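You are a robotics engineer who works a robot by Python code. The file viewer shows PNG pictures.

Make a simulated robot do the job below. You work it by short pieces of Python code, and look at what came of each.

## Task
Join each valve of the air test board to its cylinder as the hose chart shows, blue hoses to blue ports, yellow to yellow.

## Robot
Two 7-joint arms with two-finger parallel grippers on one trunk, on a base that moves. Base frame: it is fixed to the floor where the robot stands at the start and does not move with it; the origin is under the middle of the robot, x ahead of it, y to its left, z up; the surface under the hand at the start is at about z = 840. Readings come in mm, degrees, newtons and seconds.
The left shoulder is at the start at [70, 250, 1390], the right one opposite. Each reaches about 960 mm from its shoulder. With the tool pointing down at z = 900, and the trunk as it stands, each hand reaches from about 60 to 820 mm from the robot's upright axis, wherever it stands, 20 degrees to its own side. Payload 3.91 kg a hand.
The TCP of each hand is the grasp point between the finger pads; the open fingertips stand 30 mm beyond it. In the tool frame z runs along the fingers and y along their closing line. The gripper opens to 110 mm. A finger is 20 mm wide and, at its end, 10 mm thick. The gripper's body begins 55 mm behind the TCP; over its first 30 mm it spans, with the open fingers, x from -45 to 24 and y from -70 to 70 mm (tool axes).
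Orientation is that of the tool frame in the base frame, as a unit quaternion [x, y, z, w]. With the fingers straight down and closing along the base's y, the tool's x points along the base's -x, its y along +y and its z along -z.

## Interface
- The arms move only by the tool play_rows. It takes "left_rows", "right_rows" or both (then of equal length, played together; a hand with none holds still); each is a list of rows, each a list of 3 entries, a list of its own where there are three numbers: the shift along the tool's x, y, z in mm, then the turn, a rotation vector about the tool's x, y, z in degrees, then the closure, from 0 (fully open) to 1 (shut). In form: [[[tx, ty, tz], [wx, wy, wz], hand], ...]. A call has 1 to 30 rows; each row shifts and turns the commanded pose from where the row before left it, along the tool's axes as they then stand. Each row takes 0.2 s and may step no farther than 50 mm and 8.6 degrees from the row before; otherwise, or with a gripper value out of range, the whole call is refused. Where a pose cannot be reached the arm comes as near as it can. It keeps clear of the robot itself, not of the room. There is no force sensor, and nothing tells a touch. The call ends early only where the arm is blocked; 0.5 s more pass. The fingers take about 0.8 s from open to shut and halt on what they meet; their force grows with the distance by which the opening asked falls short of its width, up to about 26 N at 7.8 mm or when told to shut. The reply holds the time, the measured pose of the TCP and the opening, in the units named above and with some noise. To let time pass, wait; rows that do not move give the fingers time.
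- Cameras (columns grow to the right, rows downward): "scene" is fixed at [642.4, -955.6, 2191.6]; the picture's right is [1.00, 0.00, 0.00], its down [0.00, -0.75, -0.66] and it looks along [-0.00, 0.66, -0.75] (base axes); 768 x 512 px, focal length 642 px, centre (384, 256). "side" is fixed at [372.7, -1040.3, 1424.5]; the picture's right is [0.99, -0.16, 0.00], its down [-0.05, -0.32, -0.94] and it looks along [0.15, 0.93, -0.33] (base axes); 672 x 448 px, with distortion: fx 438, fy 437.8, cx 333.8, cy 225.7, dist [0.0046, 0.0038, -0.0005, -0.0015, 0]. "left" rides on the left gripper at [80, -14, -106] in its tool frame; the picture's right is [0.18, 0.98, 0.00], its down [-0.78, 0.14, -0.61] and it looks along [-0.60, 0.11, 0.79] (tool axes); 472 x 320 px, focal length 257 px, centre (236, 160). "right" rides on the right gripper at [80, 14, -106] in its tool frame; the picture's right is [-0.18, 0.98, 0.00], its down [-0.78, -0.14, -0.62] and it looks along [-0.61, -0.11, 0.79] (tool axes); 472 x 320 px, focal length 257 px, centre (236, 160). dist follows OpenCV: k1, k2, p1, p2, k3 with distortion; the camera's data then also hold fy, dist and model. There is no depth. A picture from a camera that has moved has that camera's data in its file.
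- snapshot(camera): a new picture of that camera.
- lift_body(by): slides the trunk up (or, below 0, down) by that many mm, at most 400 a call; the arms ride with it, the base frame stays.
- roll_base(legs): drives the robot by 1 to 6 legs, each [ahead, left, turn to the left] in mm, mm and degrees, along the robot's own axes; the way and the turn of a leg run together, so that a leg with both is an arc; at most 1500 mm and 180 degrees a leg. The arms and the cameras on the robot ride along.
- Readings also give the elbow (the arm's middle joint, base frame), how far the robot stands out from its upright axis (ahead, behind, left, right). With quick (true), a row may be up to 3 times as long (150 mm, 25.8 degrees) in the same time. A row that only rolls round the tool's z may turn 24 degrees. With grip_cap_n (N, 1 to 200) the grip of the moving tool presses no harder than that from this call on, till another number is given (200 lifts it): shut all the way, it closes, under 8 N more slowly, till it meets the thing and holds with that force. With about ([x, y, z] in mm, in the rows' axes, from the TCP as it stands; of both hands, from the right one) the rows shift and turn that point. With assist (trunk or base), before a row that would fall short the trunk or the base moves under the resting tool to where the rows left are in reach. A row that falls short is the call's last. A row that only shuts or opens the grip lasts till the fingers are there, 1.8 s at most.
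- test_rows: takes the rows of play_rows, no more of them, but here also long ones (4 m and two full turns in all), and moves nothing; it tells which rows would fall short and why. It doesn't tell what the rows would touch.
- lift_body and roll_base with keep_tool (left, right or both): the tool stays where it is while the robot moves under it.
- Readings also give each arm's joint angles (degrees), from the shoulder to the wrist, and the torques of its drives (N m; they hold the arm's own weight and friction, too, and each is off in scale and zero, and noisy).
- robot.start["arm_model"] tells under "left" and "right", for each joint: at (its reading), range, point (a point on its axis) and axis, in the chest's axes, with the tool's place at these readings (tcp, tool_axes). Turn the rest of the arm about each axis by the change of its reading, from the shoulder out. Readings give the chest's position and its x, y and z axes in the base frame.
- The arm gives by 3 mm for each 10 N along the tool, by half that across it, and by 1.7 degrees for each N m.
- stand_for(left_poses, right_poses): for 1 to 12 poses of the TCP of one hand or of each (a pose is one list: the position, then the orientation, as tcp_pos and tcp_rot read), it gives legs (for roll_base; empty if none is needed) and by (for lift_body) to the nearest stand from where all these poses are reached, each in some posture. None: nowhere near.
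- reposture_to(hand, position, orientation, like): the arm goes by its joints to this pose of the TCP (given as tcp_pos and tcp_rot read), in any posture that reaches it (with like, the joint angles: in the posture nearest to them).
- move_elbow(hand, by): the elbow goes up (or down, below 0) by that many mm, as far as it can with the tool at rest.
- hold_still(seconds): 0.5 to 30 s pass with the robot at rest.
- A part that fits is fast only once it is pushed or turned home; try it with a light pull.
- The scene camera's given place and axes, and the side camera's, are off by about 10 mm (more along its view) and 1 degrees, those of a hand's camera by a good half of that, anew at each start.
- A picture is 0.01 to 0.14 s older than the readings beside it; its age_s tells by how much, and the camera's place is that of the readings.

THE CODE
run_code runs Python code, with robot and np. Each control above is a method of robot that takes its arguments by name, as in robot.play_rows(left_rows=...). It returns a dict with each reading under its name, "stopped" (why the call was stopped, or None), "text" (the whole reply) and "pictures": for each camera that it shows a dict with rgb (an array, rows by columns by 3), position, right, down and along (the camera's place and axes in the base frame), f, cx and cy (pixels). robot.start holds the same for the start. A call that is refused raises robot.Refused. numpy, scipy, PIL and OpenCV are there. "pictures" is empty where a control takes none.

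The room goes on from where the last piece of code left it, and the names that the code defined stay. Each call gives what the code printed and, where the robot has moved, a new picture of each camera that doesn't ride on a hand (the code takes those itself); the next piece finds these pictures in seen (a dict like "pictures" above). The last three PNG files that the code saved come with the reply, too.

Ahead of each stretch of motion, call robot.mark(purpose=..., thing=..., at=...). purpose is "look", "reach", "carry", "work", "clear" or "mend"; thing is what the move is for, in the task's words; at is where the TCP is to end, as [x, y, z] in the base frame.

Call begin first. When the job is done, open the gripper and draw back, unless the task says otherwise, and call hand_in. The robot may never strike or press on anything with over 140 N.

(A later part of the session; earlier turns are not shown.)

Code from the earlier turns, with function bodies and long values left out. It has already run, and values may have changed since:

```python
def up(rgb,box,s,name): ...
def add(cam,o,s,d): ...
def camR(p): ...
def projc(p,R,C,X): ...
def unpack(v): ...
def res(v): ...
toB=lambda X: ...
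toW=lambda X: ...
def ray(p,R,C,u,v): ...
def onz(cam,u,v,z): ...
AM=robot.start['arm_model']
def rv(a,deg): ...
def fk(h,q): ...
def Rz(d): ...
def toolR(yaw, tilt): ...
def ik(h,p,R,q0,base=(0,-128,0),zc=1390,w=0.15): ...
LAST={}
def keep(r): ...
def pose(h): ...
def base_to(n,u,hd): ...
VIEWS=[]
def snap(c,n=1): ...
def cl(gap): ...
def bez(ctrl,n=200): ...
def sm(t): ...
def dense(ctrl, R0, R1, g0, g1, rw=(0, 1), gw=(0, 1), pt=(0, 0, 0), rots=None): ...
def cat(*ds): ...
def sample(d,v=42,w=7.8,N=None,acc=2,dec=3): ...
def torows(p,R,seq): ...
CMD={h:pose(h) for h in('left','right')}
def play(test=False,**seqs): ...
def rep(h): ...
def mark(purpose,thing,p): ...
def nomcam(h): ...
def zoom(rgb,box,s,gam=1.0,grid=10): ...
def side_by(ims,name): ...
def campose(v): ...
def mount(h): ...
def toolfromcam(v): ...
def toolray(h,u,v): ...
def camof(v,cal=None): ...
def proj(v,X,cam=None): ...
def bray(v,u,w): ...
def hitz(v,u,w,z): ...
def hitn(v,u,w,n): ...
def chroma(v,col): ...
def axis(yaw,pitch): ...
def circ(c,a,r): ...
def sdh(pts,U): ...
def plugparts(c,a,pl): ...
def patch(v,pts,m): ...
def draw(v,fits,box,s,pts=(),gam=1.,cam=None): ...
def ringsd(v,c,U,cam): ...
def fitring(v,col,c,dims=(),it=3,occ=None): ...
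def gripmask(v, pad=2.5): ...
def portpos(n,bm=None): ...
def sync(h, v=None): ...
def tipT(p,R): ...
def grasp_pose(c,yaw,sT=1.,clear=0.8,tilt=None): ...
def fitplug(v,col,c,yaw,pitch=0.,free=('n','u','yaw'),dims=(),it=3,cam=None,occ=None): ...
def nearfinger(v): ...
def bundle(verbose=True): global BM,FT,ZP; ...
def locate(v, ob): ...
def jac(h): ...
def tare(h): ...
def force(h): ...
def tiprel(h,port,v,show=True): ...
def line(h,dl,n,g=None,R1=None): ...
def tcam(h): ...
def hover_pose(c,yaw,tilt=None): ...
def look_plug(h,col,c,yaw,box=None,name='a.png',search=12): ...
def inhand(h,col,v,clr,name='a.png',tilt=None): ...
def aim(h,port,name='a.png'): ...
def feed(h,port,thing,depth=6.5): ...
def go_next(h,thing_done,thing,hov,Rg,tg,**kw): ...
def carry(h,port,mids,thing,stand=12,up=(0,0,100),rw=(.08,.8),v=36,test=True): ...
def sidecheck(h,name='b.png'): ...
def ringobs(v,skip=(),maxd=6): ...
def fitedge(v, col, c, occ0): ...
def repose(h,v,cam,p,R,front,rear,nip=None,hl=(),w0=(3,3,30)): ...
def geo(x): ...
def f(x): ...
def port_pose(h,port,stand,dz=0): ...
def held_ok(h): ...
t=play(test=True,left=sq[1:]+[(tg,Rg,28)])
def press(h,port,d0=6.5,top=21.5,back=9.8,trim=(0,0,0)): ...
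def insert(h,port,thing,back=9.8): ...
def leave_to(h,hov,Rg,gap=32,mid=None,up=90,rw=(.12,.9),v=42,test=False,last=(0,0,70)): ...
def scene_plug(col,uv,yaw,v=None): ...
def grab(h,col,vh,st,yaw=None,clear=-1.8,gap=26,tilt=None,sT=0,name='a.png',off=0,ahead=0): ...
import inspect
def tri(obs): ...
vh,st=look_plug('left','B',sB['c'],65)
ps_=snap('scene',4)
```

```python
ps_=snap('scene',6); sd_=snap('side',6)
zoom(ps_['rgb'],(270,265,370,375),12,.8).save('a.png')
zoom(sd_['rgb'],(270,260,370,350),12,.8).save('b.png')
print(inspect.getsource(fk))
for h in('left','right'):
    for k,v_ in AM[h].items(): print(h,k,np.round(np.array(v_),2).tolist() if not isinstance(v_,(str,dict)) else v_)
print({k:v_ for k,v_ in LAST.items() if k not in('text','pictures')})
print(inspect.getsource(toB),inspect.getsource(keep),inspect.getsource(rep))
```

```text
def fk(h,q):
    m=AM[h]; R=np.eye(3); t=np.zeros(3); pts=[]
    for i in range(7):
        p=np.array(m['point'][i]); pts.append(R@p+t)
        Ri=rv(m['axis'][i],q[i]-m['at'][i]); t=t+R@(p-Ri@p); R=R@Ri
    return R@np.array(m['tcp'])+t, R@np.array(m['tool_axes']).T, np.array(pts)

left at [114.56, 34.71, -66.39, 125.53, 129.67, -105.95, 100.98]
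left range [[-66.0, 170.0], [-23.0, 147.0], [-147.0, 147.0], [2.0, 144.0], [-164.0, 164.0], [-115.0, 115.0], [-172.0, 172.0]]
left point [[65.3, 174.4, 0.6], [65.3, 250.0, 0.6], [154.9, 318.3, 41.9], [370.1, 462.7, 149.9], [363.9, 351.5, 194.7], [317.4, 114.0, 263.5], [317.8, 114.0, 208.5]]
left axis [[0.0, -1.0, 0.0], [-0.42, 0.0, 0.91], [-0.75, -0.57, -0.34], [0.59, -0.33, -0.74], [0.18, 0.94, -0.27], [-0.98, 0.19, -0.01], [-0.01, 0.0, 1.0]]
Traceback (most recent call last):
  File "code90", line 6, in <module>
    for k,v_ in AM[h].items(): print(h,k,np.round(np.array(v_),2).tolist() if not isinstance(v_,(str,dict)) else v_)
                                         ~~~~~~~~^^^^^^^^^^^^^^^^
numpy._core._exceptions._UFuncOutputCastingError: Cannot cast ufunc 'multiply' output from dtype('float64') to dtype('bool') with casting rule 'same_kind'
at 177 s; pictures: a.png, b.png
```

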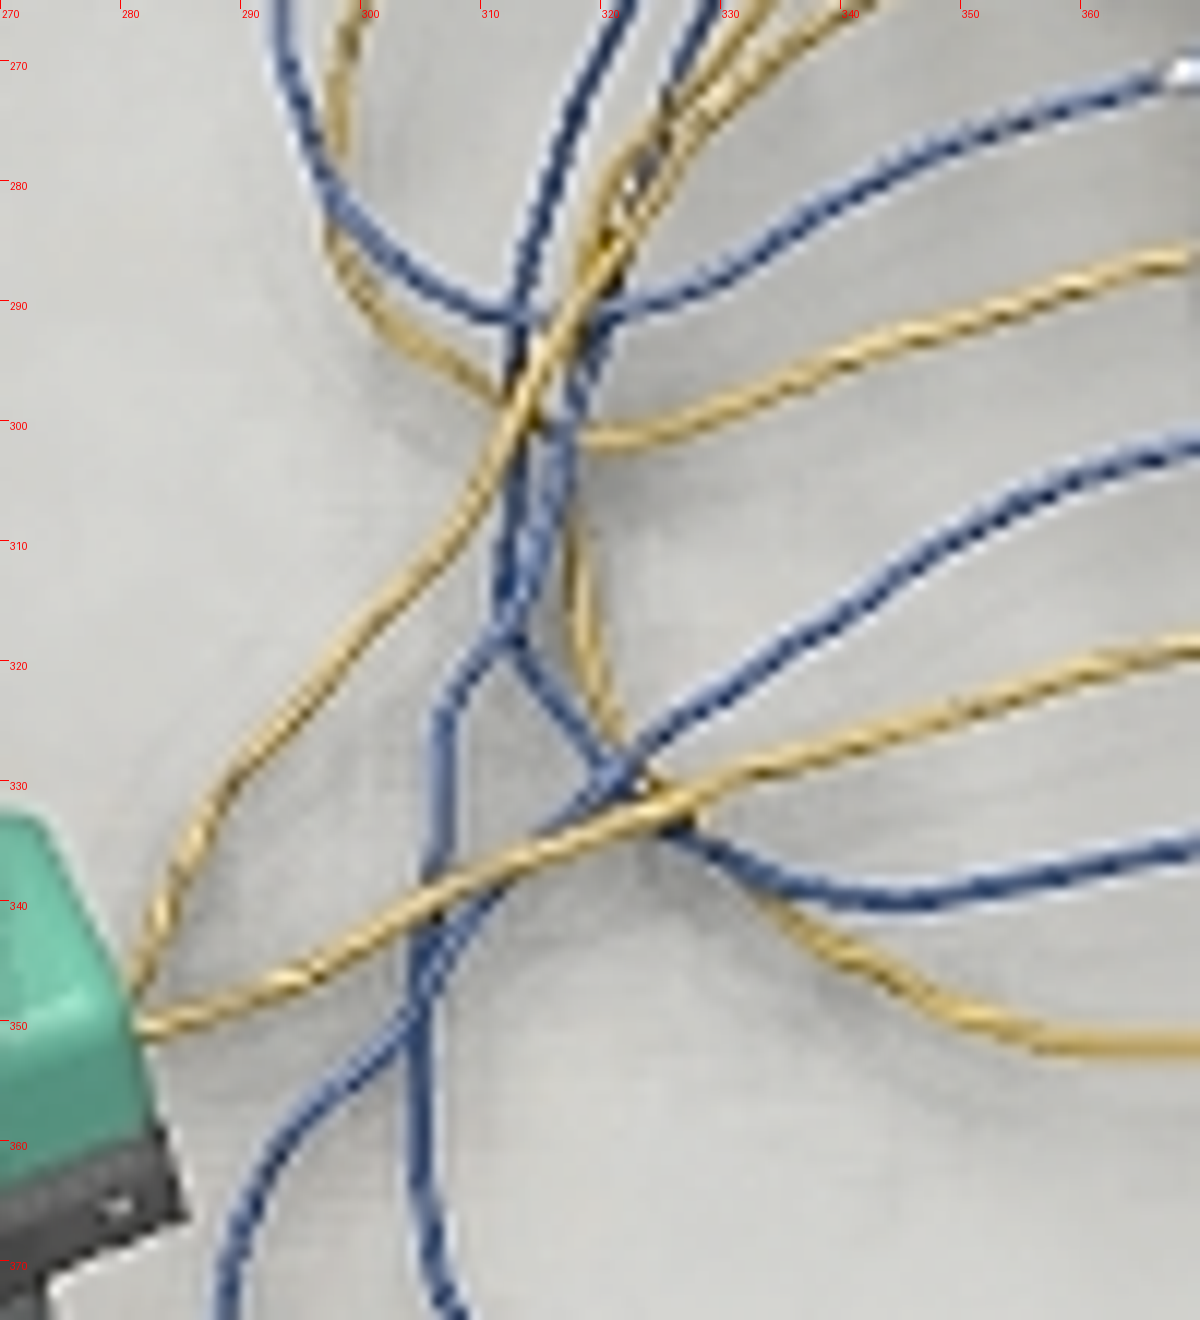

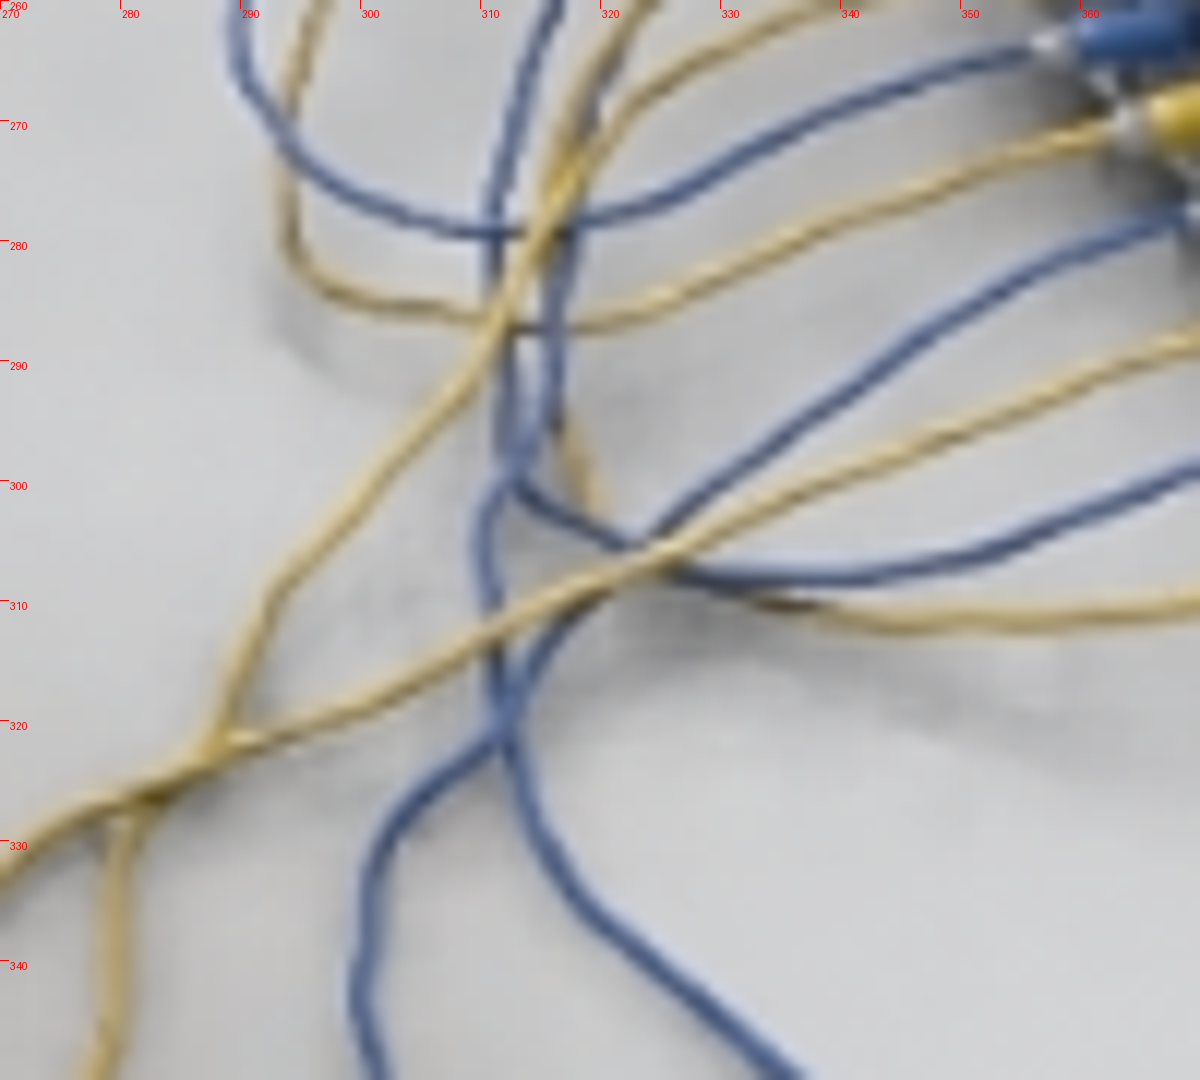

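```python
print({k:v_ for k,v_ in AM['right'].items()})
print({k:v_ for k,v_ in LAST.items() if k not in('text','pictures')})
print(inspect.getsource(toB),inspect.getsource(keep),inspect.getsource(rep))
sY5=scene_plug('Y',(531,421),-98); sB5=scene_plug('B',(505,389),-70)
side_by([draw(ps_,[sY5],(505,395,565,450),12),draw(ps_,[sB5],(470,365,530,420),12)],'a.png')
side_by([draw(sd_,[sY5,sB5],(470,290,600,385),10)],'b.png')
```

```text
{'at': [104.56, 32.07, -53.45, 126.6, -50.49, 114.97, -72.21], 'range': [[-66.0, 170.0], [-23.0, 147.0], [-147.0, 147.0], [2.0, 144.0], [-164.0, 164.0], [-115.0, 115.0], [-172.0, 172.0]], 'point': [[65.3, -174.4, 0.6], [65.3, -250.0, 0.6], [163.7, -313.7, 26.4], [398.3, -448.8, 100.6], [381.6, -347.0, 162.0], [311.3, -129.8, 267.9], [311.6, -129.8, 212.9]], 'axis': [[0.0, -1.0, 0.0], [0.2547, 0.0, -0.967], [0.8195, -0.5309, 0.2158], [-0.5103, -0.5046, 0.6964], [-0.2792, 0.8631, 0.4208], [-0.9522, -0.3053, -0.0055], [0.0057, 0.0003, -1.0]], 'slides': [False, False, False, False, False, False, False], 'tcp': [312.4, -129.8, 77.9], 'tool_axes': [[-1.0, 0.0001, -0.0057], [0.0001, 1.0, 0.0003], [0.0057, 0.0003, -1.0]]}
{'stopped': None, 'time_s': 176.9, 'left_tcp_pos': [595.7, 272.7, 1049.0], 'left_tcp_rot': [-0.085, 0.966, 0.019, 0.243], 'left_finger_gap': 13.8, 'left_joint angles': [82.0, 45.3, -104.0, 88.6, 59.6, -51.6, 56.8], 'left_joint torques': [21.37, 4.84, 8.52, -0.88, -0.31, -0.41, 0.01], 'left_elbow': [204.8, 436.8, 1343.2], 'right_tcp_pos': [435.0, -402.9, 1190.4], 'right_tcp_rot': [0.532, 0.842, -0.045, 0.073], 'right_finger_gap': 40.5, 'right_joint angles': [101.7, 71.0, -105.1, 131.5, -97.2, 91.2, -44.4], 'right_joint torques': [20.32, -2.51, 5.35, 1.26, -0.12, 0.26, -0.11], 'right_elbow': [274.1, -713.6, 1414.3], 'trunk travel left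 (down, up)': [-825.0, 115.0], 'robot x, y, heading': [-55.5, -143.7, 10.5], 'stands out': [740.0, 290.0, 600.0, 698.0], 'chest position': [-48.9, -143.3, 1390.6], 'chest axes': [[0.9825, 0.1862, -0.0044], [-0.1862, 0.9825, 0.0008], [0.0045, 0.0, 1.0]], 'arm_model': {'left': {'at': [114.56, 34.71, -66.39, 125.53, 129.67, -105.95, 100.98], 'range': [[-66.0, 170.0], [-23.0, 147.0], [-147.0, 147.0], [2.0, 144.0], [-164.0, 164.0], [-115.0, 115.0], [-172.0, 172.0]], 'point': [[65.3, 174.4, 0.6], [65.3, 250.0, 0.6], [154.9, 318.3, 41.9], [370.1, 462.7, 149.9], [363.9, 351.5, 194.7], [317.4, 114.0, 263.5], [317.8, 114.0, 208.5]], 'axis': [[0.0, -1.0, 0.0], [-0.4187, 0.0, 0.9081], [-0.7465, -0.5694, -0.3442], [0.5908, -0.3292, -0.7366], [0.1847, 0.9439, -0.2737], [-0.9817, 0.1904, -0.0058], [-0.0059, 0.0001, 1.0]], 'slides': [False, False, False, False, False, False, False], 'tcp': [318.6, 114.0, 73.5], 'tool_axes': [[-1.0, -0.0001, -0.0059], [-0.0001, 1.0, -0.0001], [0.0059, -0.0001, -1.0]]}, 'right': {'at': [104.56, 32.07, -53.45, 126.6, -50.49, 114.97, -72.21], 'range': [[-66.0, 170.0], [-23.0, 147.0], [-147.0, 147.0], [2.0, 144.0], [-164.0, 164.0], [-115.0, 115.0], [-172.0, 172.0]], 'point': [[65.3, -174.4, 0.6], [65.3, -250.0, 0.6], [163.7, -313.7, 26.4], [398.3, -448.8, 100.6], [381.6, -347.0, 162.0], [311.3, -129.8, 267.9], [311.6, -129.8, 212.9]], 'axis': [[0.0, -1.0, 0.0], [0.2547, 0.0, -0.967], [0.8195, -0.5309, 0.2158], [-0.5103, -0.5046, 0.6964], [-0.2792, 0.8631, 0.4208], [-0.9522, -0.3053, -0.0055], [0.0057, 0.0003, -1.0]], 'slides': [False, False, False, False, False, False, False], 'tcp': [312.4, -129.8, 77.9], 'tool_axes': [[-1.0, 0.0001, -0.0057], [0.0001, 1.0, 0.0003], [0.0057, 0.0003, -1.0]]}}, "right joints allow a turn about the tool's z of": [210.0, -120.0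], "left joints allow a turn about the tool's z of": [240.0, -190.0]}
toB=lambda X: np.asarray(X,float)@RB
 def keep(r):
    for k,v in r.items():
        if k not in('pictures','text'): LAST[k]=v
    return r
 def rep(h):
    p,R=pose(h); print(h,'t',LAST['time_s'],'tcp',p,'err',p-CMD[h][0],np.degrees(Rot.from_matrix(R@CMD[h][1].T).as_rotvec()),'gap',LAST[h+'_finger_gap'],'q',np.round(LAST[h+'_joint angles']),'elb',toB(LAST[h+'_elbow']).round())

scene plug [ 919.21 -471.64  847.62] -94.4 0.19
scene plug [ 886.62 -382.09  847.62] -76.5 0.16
at 177 s; pictures: a.png, b.png
```

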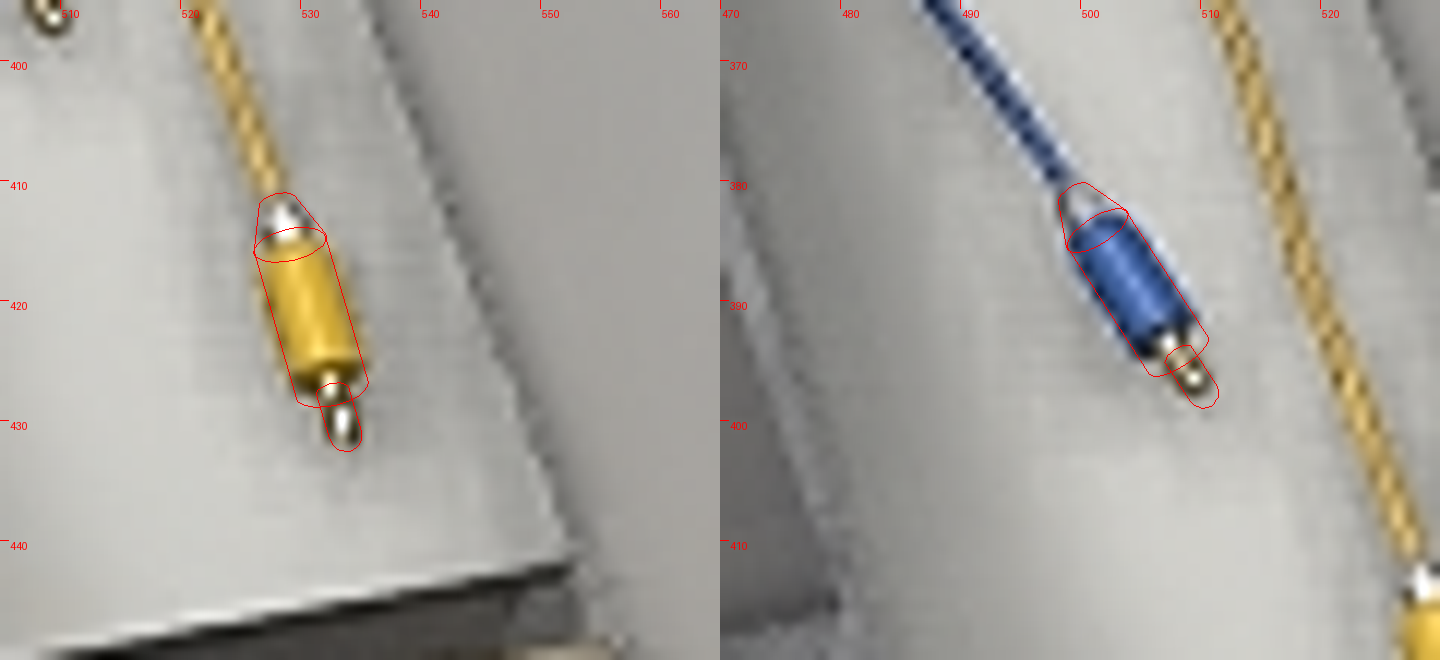

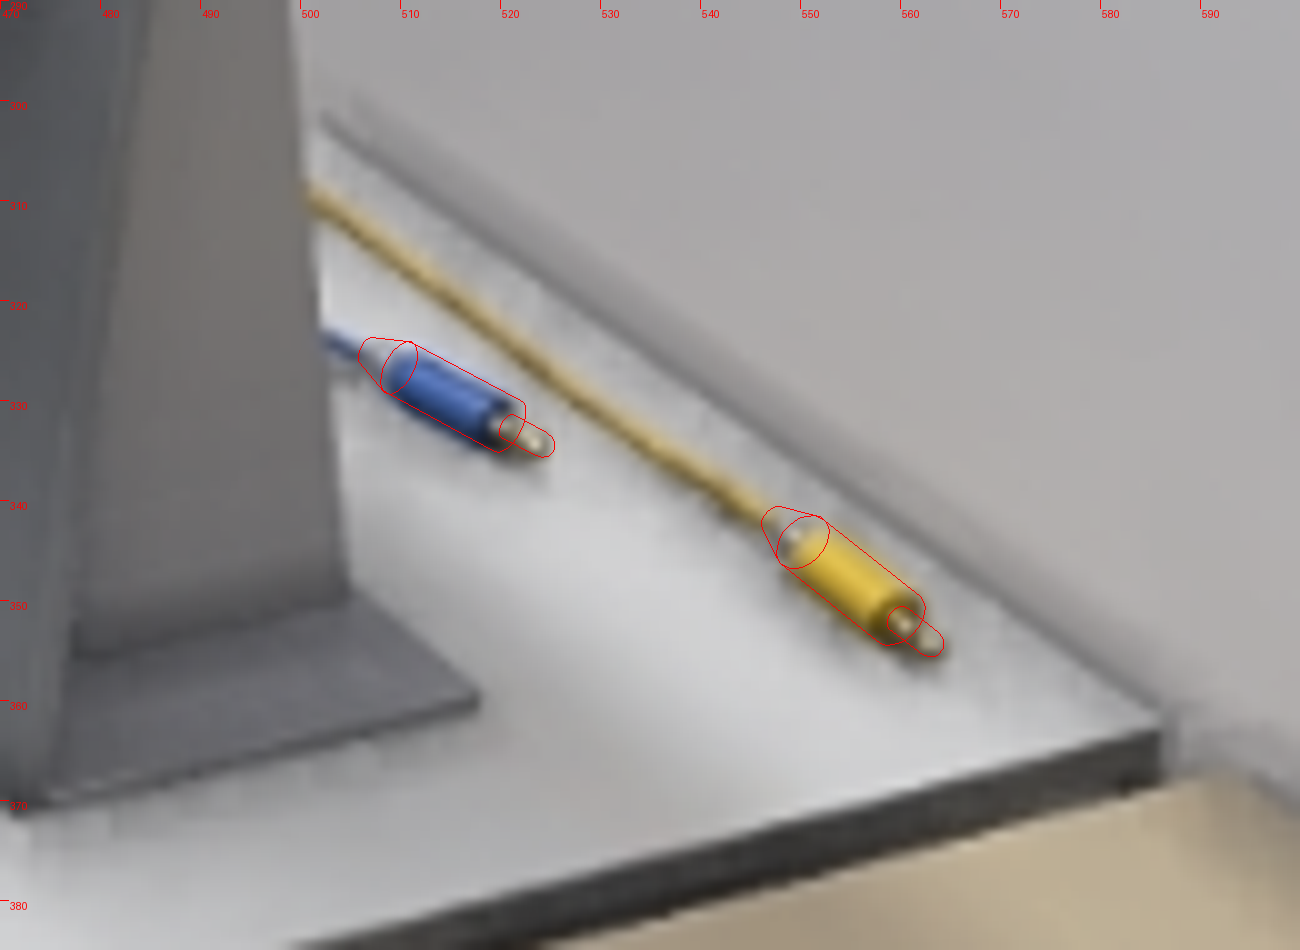

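```python
vr=snap('right',4); zoom(vr['rgb'][::-1,::-1].copy(),(0,0,472,320),3,.8,grid=0).save('a.png')
print(len(VIEWS))
for c in('left','right'):
    p=robot.start['pictures'][c]; print(c,p['position'],p['along'])
zoom(ps_['rgb'],(0,0,768,512),2,.8,grid=50).save('b.png')
for name,P in dict(cam=toB([372.7,-1040.3,1424.5])).items(): print(name,P,proj(vr,P))
```

```text
152
left [ 248.  100. 1568.] [ 0.6   0.11 -0.79]
right [ 241.9 -114.6 1572. ] [ 0.6  -0.11 -0.79]
cam [  174.44 -1091.19  1424.5 ] [[100.19 523.99]]
at 177 s; pictures: a.png, b.png
```

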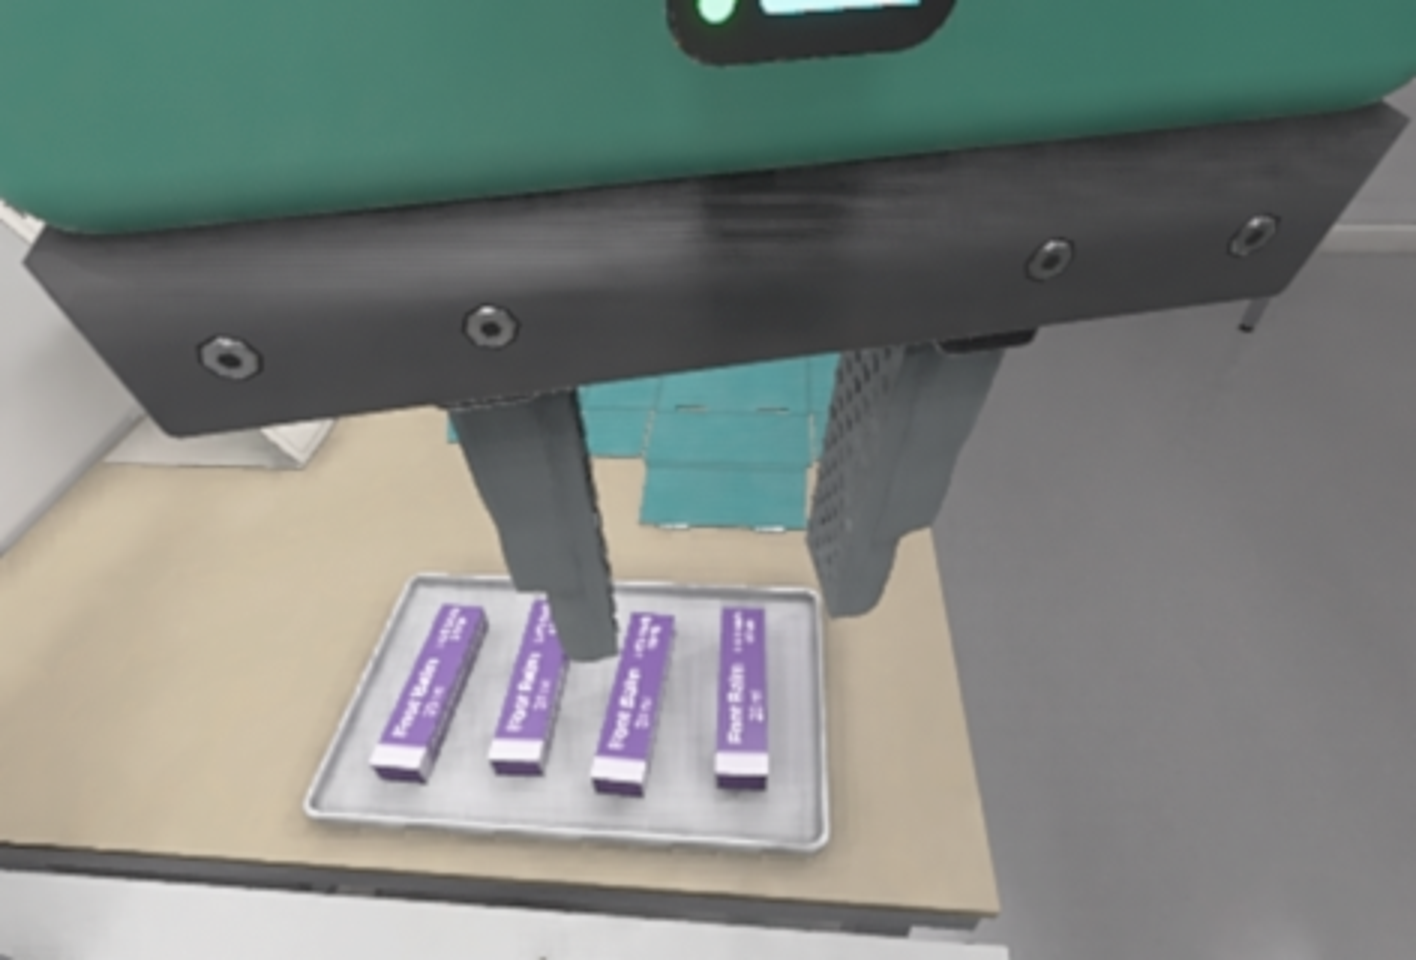

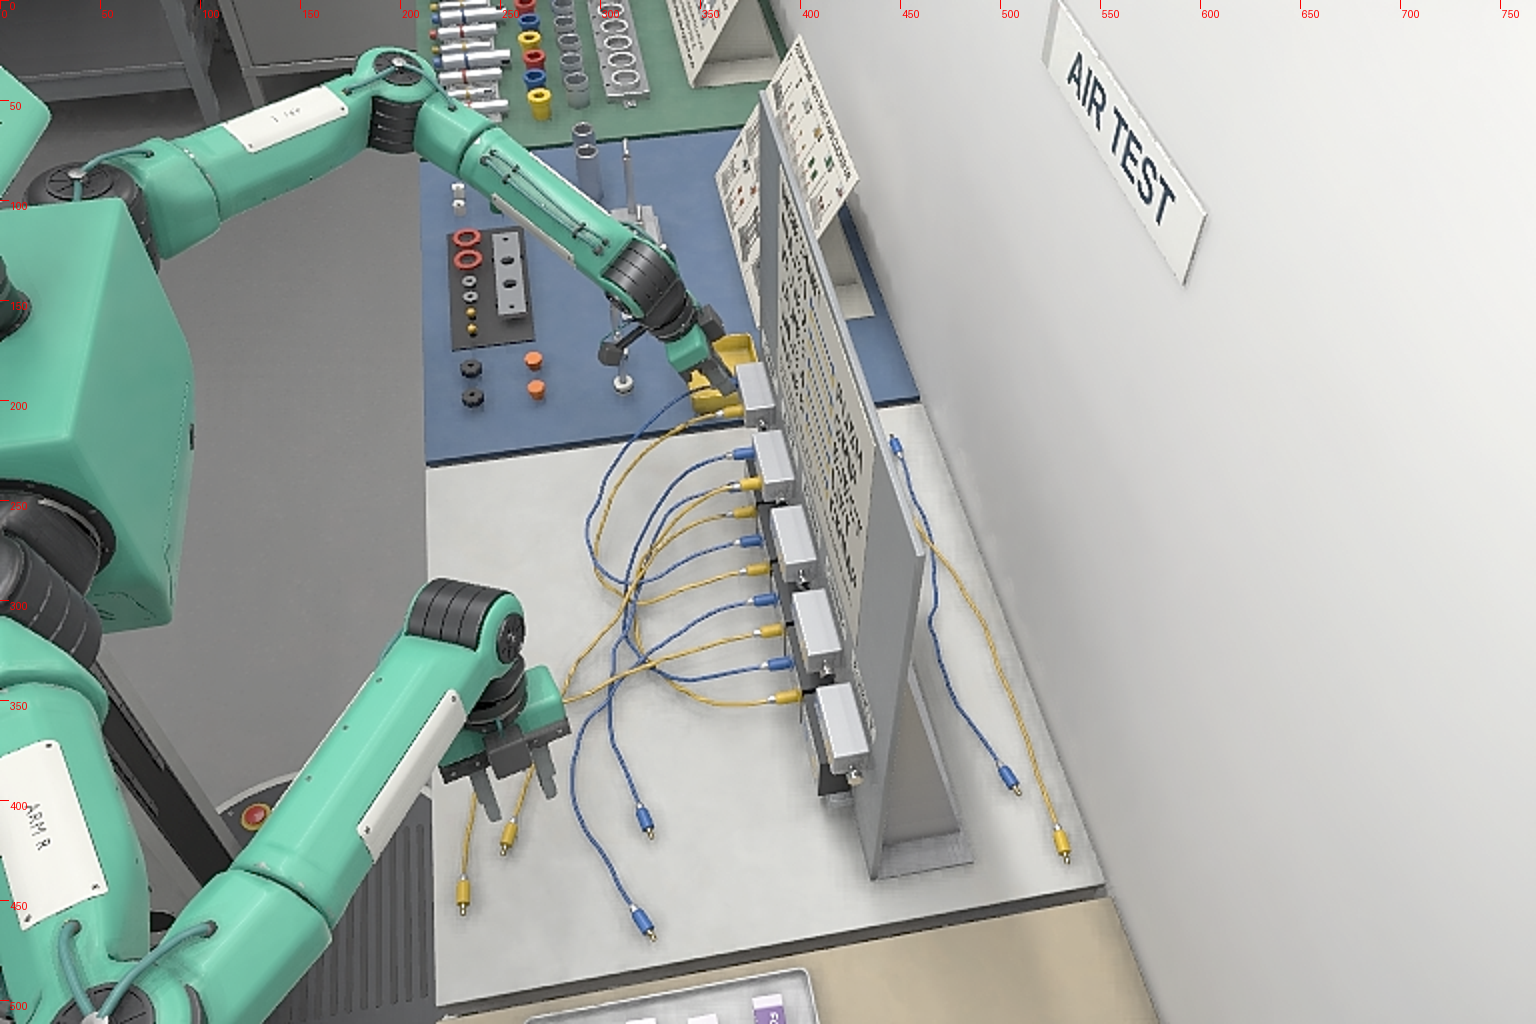

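```python
def unflip(x,y): return (472-x/3,320-y/3)
for xy in [(105,462),(300,468),(308,812),(412,577),(822,592),(830,845),(998,912),(645,523)]:
    print(xy,hitz(vr,*unflip(*xy),840.5).round())
def boxd(P,lo,hi):
    d=np.maximum(np.maximum(np.array(lo)-P,P-np.array(hi)),0); return np.linalg.norm(d,axis=-1)
def gussd(P):
    # triangle prism
    a=np.array([330.,98.])/np.hypot(330,98)
    d1=np.maximum((P[:,0]-814)*a[0]+(P[:,2]-840)*a[1],0); d1=np.maximum(d1,716-P[:,0])
    du=np.maximum(np.maximum(-437-P[:,1],P[:,1]+427),0); return np.hypot(d1,du)
def handpts(p,R,gap,h='right'):
    s=1 if h=='right' else -1; L=[]
    for sy in(-1,1):
        for x in(-10,10):
            L+=[(x,sy*(gap/2+10),30,0),(x,sy*(gap/2+14),0,0),(x,sy*(gap/2+18),-50,0)]
        for x in(-24,24): L+=[(x,sy*55,-55,0),(x,sy*60,-85,0),(x,sy*60,-108,0)]
        L+=[(-50,sy*20,-58,0),(-50,sy*20,-100,0)]
    L+=[(80,14*s,-106,26),(0,0,-130,42),(0,0,-160,45)]
    L=np.array(L,float); return p+L[:,:3]@R.T,L[:,3]
def clearance(h,p,R,pts,gap=36):
    P,r=handpts(p,R,gap,h); nh=len(P)
    sh,el,wr=pts[1],pts[3],pts[5]
    A=[wr+(el-wr)*t for t in np.linspace(0,1,10)]+[el+(sh-el)*t for t in np.linspace(.1,1,8)]
    P=np.vstack([P,A]); r=np.r_[r,55,[48]*8,60,[62]*8]
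    d=dict(wall=953-P[:,0]-r,board=boxd(P,(700,-470,840),(716,205,1420))-r,guss=gussd(P)-r,cyl=boxd(P,(659,-466,998),(700,185,1048))-r,
           tray=boxd(P,(345,-760,840),(612,-550,875))-r,card=boxd(P,(720,-1200,840),(953,-900,1100))-r)
    o={k:float(x.min()) for k,x in d.items()}; o['table']=float((P[:,2]-r-840.5)[r>0].min()); return o
def rgrasp(c,yaw,tilt,deep=1.0):
    # grip with the finger ends 1 mm over the table, any tilt
    R=toolR(yaw,tilt); T_=np.array(c,float); T_[2]=840.5+deep+10*abs(np.sin(np.radians(tilt)))
    return T_-30*R[:,2],R
q0=np.array([70,40,-90,40,0,0,0.])
res=[]
for bu in(-400,-480,-560,-640):
  for hd in(0,15,30,45):
    for zc in(1390,1250):
      row=[]
      for c,yaw,tilt in[(sY5['c'],-122,-45),(sB5['c'],-100,-45)]:
        p,R=rgrasp(c,yaw,tilt); best=None
        for qs in([70,40,-90,40,-60,40,-60],[70,40,-90,40,60,-40,-120],[60,30,-20,40,0,40,0]):
            q,e,pts=ik('right',p,R,np.array(qs,float),(-70,bu,hd),zc)
            if e<1.5:
                cl=clearance('right',p,R,pts); m=min(cl['board'],cl['guss'],cl['cyl'])
                if best is None or m>best[0]: best=(m,q,cl)
        row.append(best)
      if all(row): print(bu,hd,zc,[(round(b[0]),round(b[2]['wall']),b[1].round().tolist()) for b in row])
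```

```text
(105, 462) [ 942. -866.  840.]
(300, 468) [ 757. -864.  840.]
(308, 812) [ 609. -566.  840.]
(412, 577) [ 611. -745.  840.]
(822, 592) [ 303. -745.  840.]
(830, 845) [ 305. -565.  840.]
(998, 912) [ 219. -536.  840.]
(645, 523) [ 441. -809.  840.]
-400 45 1250 [(72, 6, [39.0, 66.0, -49.0, 45.0, -57.0, 43.0, -64.0]), (23, 18, [50.0, 58.0, -56.0, 36.0, -55.0, 58.0, -82.0])]
-480 45 1250 [(72, 6, [46.0, 61.0, -55.0, 46.0, -64.0, 39.0, -55.0]), (23, 18, [55.0, 51.0, -58.0, 34.0, -59.0, 55.0, -77.0])]
-560 45 1250 [(72, 6, [53.0, 55.0, -60.0, 44.0, -71.0, 37.0, -47.0]), (23, 18, [61.0, 41.0, -60.0, 25.0, -63.0, 55.0, -75.0])]
at 177 s; pictures: none, as the robot has not moved
```

```python
def bestik(c,yaw,tilt,base,zc,gap=34,seeds=([50,55,-55,45,-60,40,-60],)):
    p,R=rgrasp(c,yaw,tilt); best=None
    for qs in seeds:
        q,e,pts=ik('right',p,R,np.array(qs,float),base,zc)
        if e<1.5:
            cl=clearance('right',p,R,pts,gap); m=min(cl['board'],cl['guss'],cl['cyl'],cl['wall']+8)
            if best is None or m>best[0]: best=(m,q,cl,pts)
    return best
for base,zc in [((-70,-520,45),1200),((-70,-520,45),1250),((-70,-480,35),1180),((-70,-520,55),1250),((-70,-520,60),1300)]:
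    print(base,zc)
    for nm,c,yaws in[('Y',sY5['c'],(-110,-120,-130)),('B',sB5['c'],(-90,-100,-110))]:
        for yaw in yaws:
            s=''
            for tilt in(-35,-45,-52):
                b=bestik(c,yaw,tilt,base,zc)
                s+='   | --- ' if b is None else '   | t%d w%d b%d g%d q4 %d q6 %d'%(tilt,b[2]['wall'],b[2]['board'],b[2]['guss'],b[1][3],b[1][5])
            print(' ',nm,yaw,s)
```

```text
(-70, -520, 45) 1200
  Y -110    | t-35 w-7 b122 g80 q4 37 q6 56   | t-45 w-3 b131 g81 q4 40 q6 51   | t-52 w0 b131 g81 q4 40 q6 49
  Y -120    | t-35 w0 b114 g74 q4 46 q6 49   | t-45 w6 b116 g73 q4 50 q6 41   | t-52 w7 b116 g74 q4 51 q6 36
  Y -130    | t-35 w5 b100 g63 q4 52 q6 44   | t-45 w8 b97 g64 q4 57 q6 33   | t-52 w9 b96 g64 q4 59 q6 25
  B -90    | t-35 w6 b45 g37 q4 22 q6 68   | t-45 w6 b66 g38 q4 21 q6 67   | t-52 w6 b75 g39 q4 18 q6 68
  B -100    | t-35 w15 b53 g24 q4 37 q6 59   | t-45 w18 b75 g22 q4 39 q6 54   | t-52 w20 b87 g22 q4 39 q6 53
  B -110    | t-35 w24 b48 g13 q4 46 q6 52   | t-45 w29 b65 g9 q4 50 q6 44   | t-52 w32 b72 g6 q4 51 q6 40
(-70, -520, 45) 1250
  Y -110    | t-35 w-7 b113 g80 q4 29 q6 55   | t-45 w-3 b131 g81 q4 31 q6 51   | t-52 w0 b131 g81 q4 31 q6 50
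  Y -120    | t-35 w0 b110 g74 q4 39 q6 47   | t-45 w6 b116 g73 q4 43 q6 39   | t-52 w7 b116 g74 q4 44 q6 36
  Y -130    | t-35 w5 b98 g63 q4 47 q6 41   | t-45 w8 b97 g64 q4 52 q6 30   | t-52 w9 b96 g64 q4 53 q6 23
  B -90    | ---    | ---    | --- 
  B -100    | t-35 w15 b44 g24 q4 28 q6 57   | t-45 w18 b66 g22 q4 30 q6 54   | t-52 w20 b78 g22 q4 29 q6 54
  B -110    | t-35 w24 b44 g13 q4 40 q6 49   | t-45 w29 b61 g9 q4 43 q6 43   | t-52 w32 b72 g6 q4 44 q6 40
(-70, -480, 35) 1180
  Y -110    | t-35 w-7 b105 g80 q4 22 q6 62   | t-45 w-3 b131 g81 q4 28 q6 57   | t-52 w0 b131 g81 q4 29 q6 55
  Y -120    | t-35 w0 b105 g74 q4 36 q6 54   | t-45 w6 b116 g73 q4 42 q6 47   | t-52 w7 b116 g74 q4 44 q6 42
  Y -130    | t-35 w5 b95 g63 q4 44 q6 49   | t-45 w8 b97 g64 q4 50 q6 38   | t-52 w9 b96 g64 q4 53 q6 32
  B -90    | ---    | ---    | --- 
  B -100    | t-35 w15 b36 g24 q4 23 q6 64   | t-45 w18 b61 g22 q4 27 q6 60   | t-52 w20 b75 g22 q4 27 q6 59
  B -110    | t-35 w24 b39 g13 q4 37 q6 56   | t-45 w29 b58 g9 q4 41 q6 49   | t-52 w32 b70 g6 q4 43 q6 46
(-70, -520, 55) 1250
  Y -110    | t-35 w-7 b120 g80 q4 40 q6 51   | t-45 w-3 b131 g81 q4 41 q6 47   | t-52 w0 b131 g81 q4 41 q6 47
  Y -120    | t-35 w0 b112 g74 q4 49 q6 43   | t-45 w6 b116 g73 q4 51 q6 35   | t-52 w7 b116 g74 q4 52 q6 33
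  Y -130    | t-35 w5 b99 g63 q4 55 q6 36   | t-45 w8 b97 g64 q4 59 q6 24   | t-52 w9 b96 g64 q4 60 q6 18
  B -90    | t-35 w6 b51 g37 q4 31 q6 62   | t-45 w6 b69 g38 q4 28 q6 63   | t-52 w6 b76 g39 q4 24 q6 65
  B -100    | t-35 w15 b54 g24 q4 42 q6 53   | t-45 w18 b75 g22 q4 43 q6 50   | t-52 w20 b85 g22 q4 41 q6 50
  B -110    | t-35 w24 b48 g13 q4 50 q6 45   | t-45 w29 b64 g9 q4 52 q6 38   | t-52 w32 b72 g6 q4 53 q6 36
(-70, -520, 60) 1300
  Y -110    | t-35 w-7 b111 g80 q4 35 q6 49   | t-45 w-3 b130 g81 q4 34 q6 48   | t-52 w0 b131 g81 q4 32 q6 50
  Y -120    | t-35 w0 b107 g74 q4 44 q6 39   | t-45 w6 b116 g73 q4 46 q6 34   | t-52 w7 b116 g74 q4 46 q6 35
  Y -130    | t-35 w5 b95 g63 q4 51 q6 30   | t-45 w8 b97 g64 q4 54 q6 20   | t-52 w9 b96 g64 q4 55 q6 18
  B -90    | t-35 w6 b38 g37 q4 25 q6 61   | t-45 w6 b51 g38 q4 18 q6 64   | t-52 w6 b47 g39 q4 7 q6 70
  B -100    | t-35 w15 b47 g24 q4 38 q6 50   | t-45 w18 b66 g22 q4 37 q6 49   | t-52 w20 b76 g22 q4 35 q6 52
  B -110    | t-35 w24 b45 g13 q4 47 q6 41   | t-45 w29 b60 g9 q4 48 q6 37   | t-52 w32 b70 g6 q4 47 q6 37
at 177 s; pictures: none, as the robot has not moved
```

```python
from PIL import ImageDraw
def overlay(v,box,s,segs,gam=.8):
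    im=zoom(v['rgb'],box,s,gam); dr=ImageDraw.Draw(im)
    for P,col in segs:
        q=(proj(v,np.array(P))-box[:2])*s; dr.line([tuple(x) for x in q],fill=col)
    return im
def boxsegs(p,R,lo,hi,col):
    S=[]; import itertools
    for ax in range(3):
        o=[i for i in range(3) if i!=ax]
        for a,b in itertools.product((0,1),(0,1)):
            e=np.zeros((2,3)); e[:,ax]=(lo[ax],hi[ax]); e[:,o[0]]=(lo,hi)[a][o[0]]; e[:,o[1]]=(lo,hi)[b][o[1]]; S.append((p+e@R.T,col))
    return S
p,R=pose('right')
segs=boxsegs(p,R,(-24,-52,-66),(24,52,-55),'red')+boxsegs(p,R,(-24,-58,-105),(24,58,-66),'yellow')+boxsegs(p,R,(-45,-16,-100),(-20,16,-58),'cyan')
side_by([overlay(ps_,np.array((200,285,300,420)),8,segs),overlay(sd_,np.array((255,130,360,265)),8,segs)],'a.png')
side_by([zoom(ps_['rgb'],(510,0,620,150),6),zoom(sd_['rgb'],(455,0,585,50),6)],'b.png')
```

```text
at 177 s; pictures: a.png, b.png
```

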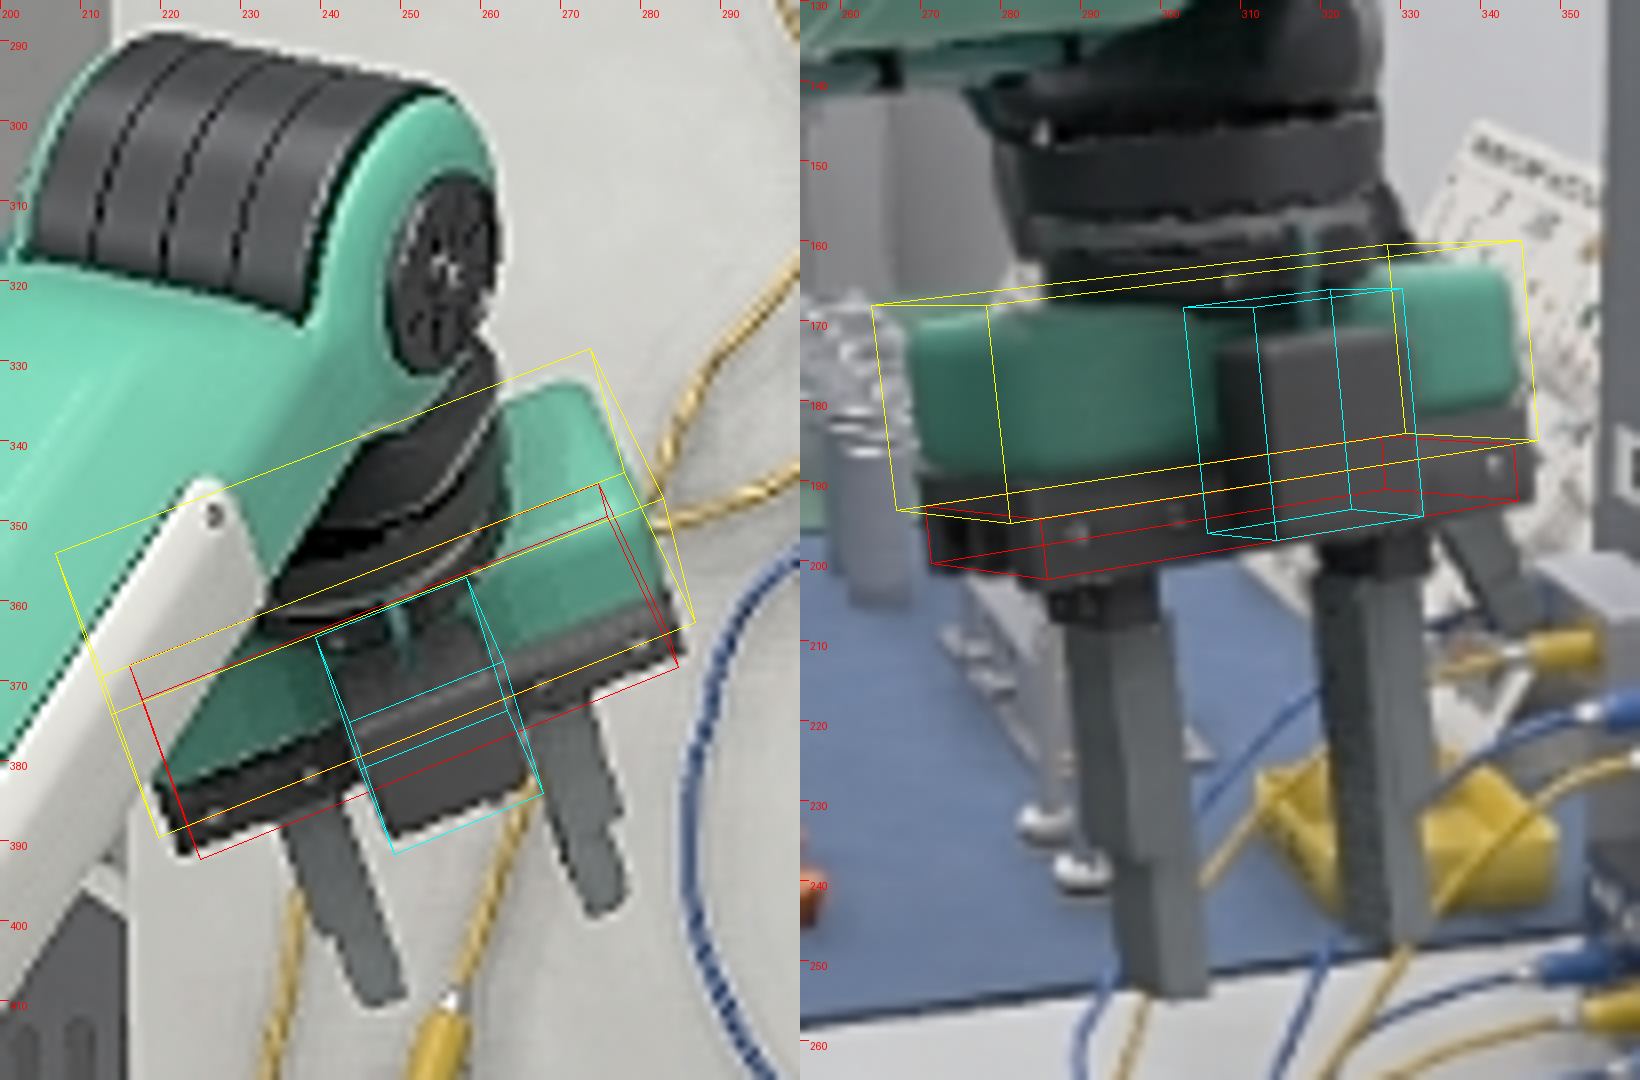

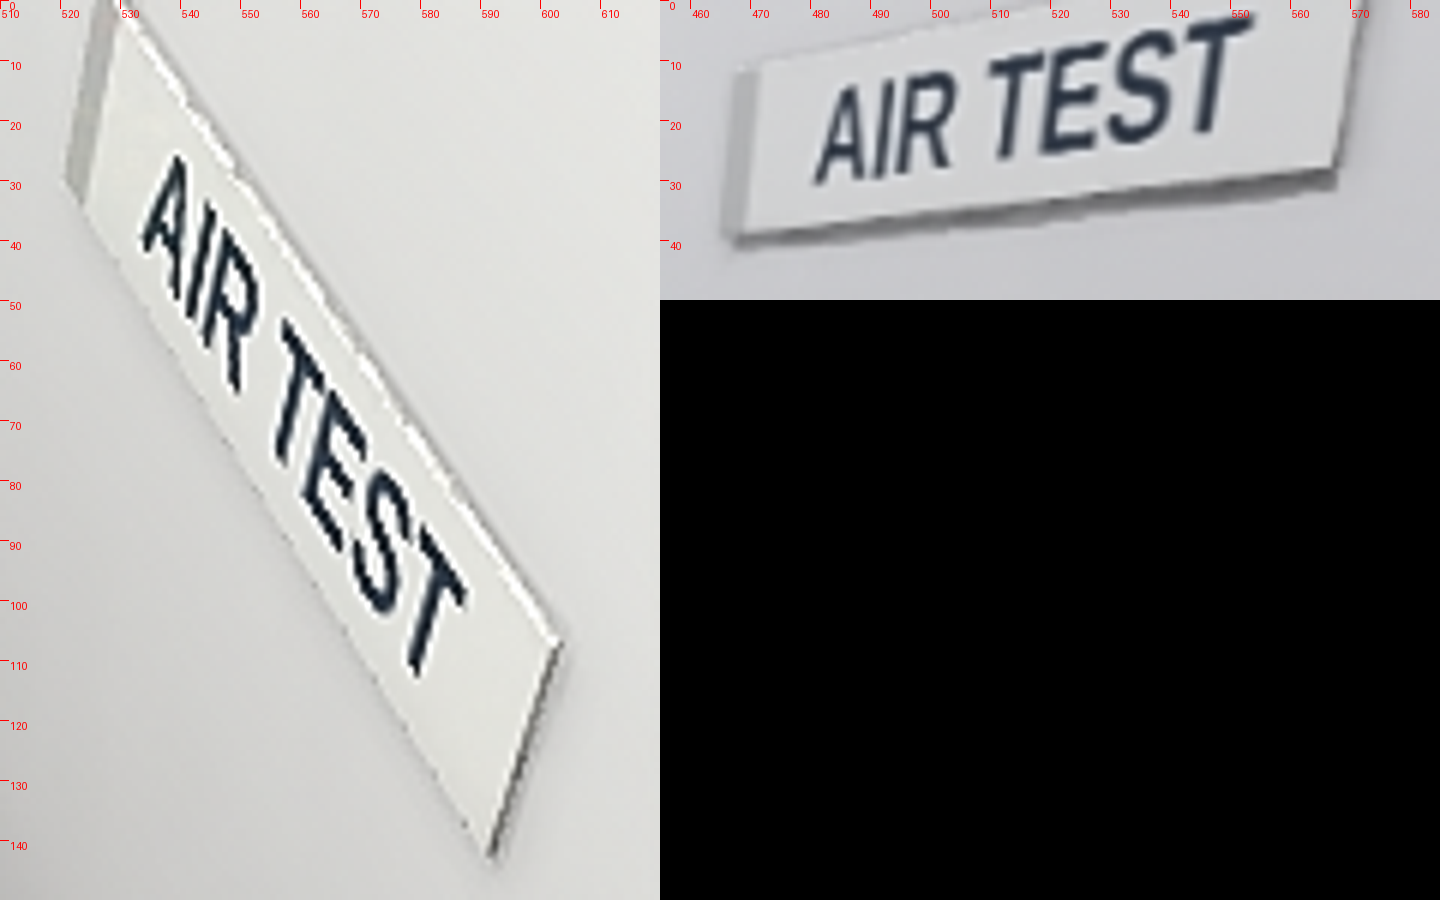

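```python
for a,b in [((520.8,30),(465,39.3)),((591.3,142.5),(567,27.8)),((579.5,112),(546,21.8)),((534,41),(481.5,30.2))]:
    print(tri([(ps_,a),(sd_,b)]).round(1))
print(hitz(ps_,552.5,442,840.5),hitz(sd_,586,363,840.5),hitz(ps_,459,202.5,840.5))
def handpts(p,R,gap,h='right'):
    s=1 if h=='right' else -1; L=[]
    for sy in(-1,1):
        for x in(-10,10):
            L+=[(x,sy*(gap/2+10),30,0),(x,sy*(gap/2+14),0,0),(x,sy*(gap/2+18),-50,0)]
        for x in(-24,24): L+=[(x,sy*55,-55,0),(x,sy*55,-103,0)]
        L+=[(-46,sy*17,-57,0),(-46,sy*17,-95,0)]
    L+=[(80,14*s,-106,26),(0,0,-130,42),(0,0,-160,45)]
    L=np.array(L,float); return p+L[:,:3]@R.T,L[:,3]
for c,yaw,tilt in[(sY5['c'],-122,-48),(sB5['c'],-98,-48)]:
    p,R=rgrasp(c,yaw,tilt); P,r=handpts(p,R,32); k=np.argsort(-(P[:,0]+r))[:4]; print(p,[((P[i]-p)@R).round().tolist()+[round(P[i,0]+r[i])] for i in k])
    b=bestik(c,yaw,tilt,(-70,-510,50),1230,32); print(b[1].round(),b[2],b[3][[1,3,5]].round())
```

```text
[ 957.3   40.9 1520.8]
[ 956.  -316.6 1520. ]
[ 955.8 -256.1 1537.1]
[ 955.9  -31.2 1538.4]
[ 952.02 -525.01  840.5 ] [ 948.88 -528.43  840.5 ] [951.34 251.79 840.5 ]
[ 907.4  -490.55  869.01] [[10.0, 26.0, 30.0, 945], [24.0, 55.0, -55.0, 941], [-10.0, 26.0, 30.0, 938], [10.0, 30.0, 0.0, 936]]
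[ 38.  68. -49.  53. -60.  34. -53.] {'wall': 8.19516850239495, 'board': 118.51425460100971, 'guss': 72.13947127962383, 'cyl': 141.01012989943908, 'tray': 141.9674800224768, 'card': 160.55921039944732, 'table': 73.4923452721913} [[ 167. -617. 1231.]
 [ 518. -768. 1111.]
 [ 833. -610.  996.]]
[ 883.52 -404.17  869.01] [[24.0, 55.0, -55.0, 935], [-24.0, 55.0, -55.0, 930], [24.0, 55.0, -103.0, 930], [-24.0, 55.0, -103.0, 925]]
[ 50.  58. -54.  39. -55.  55. -77.] {'wall': 18.469032789547327, 'board': 79.86005278856733, 'guss': 25.935346984277746, 'cyl': 89.25208251355818, 'tray': 141.31015113690916, 'card': 220.27216125338538, 'table': 73.4923452721913} [[ 167. -617. 1231.]
 [ 537. -687. 1095.]
 [ 864. -544.  996.]]
at 177 s; pictures: none, as the robot has not moved
```

```python
sB=scene_plug('B',(322.5,409),-76)
hov,Rg,tg=hover_pose(sB['c'],sB['yaw'])
pL=np.array([310.,215,1180]); RL=toolR(20,15)
p0,R0=CMD['left']
sqL=sample(dense([p0,p0-R0[:,2]*90,[470,190,1180],pL],R0,RL,28,40,rw=(.15,.95),gw=(.3,.8)),v=40)
p1,R1=CMD['right']
sqR=sample(dense([p1,[400,-390,1130],hov+[0,0,90],hov],R1,Rg,40,32,rw=(0,.8)),v=40,N=len(sqL))
t=play(test=True,left=sqL,right=sqR)
if 'every row' in t['text']:
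    mark('clear','blue plug in the GRIP port',p0); play(left=[(p0,R0,28)])
    mark('reach','free end of the blue hose of valve 1',tg); play(left=sqL,right=sqR)
    vh,st=look_plug('right','B',sB['c'],sB['yaw'])
```

```text
scene plug [ 459.32 -354.44  847.62] -77.6 0.18
Traceback (most recent call last):
  File "code97", line 8, in <module>
    t=play(test=True,left=sqL,right=sqR)
  File "code9", line 39, in play
    rows={h:torows(*CMD[h],s) for h,s in seqs.items()}
            ~~~~~~^^^^^^^^^^^
  File "code9", line 32, in torows
    rows.append([(R.T@(p1-p)).tolist(),np.degrees(Rot.from_matrix(R.T@R1).as_rotvec()).tolist(),cl(g)]); p,R=p1,R1
                                                                                                ~~^^^
TypeError: 'dict' object is not callable
at 177 s; pictures: none, as the robot has not moved
```

```python
import linecache,re
src=''.join(linecache.getlines('code9')); print([l for l in src.splitlines() if re.search(r'\bcl\b',l)])
names=set()
for i in range(1,100):
    for l in linecache.getlines('code%d'%i):
        m_=re.match(r'def (\w+)|(\w+)\s*=\s*lambda',l)
        if m_: names.add(m_.group(1) or m_.group(2))
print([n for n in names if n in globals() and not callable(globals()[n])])
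```

```text
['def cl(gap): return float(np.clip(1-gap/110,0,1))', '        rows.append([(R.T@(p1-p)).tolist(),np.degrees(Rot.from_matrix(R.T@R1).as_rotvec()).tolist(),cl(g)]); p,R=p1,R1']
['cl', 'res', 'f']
at 177 s; pictures: none, as the robot has not moved
```

```python
def cl(gap): return float(np.clip(1-gap/110,0,1))
t=play(test=True,left=sqL,right=sqR)
if 'every row' in t['text']:
    mark('clear','blue plug in the GRIP port',p0); play(left=[(p0,R0,28)])
    mark('reach','free end of the blue hose of valve 1',tg); play(left=sqL,right=sqR)
    vh,st=look_plug('right','B',sB['c'],sB['yaw'])
```

```text
12 rows: every row is in reach
left t 177.9 tcp [ 633.33  160.85 1048.3 ] err [0.39 1.98 1.89] [-0.27 -0.16 -0.33] gap 27.7 q [  82.   46. -104.   89.   60.  -52.   57.] elb [ 276.  394. 1347.]
left t 181.6 tcp [ 307.66  216.27 1180.1 ] err [-2.34  1.27  0.1 ] [-0.14 -0.37 -0.01] gap 39.9 q [  97.   82. -102.  144.   71.  -84.   83.] elb [  60.  512. 1390.]
right t 181.6 tcp [ 454.08 -335.7   919.6 ] err [-0.71 -1.86  1.85] [ 0.01 -0.21  0.04] gap 32.7 q [  76.   28. -117.   96. -121.   84.  -22.] elb [ 342. -550. 1288.]
plug [ 459.26 -351.59  847.62] -78.4 0.13
at 182 s; pictures: scene, side, a.png
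```

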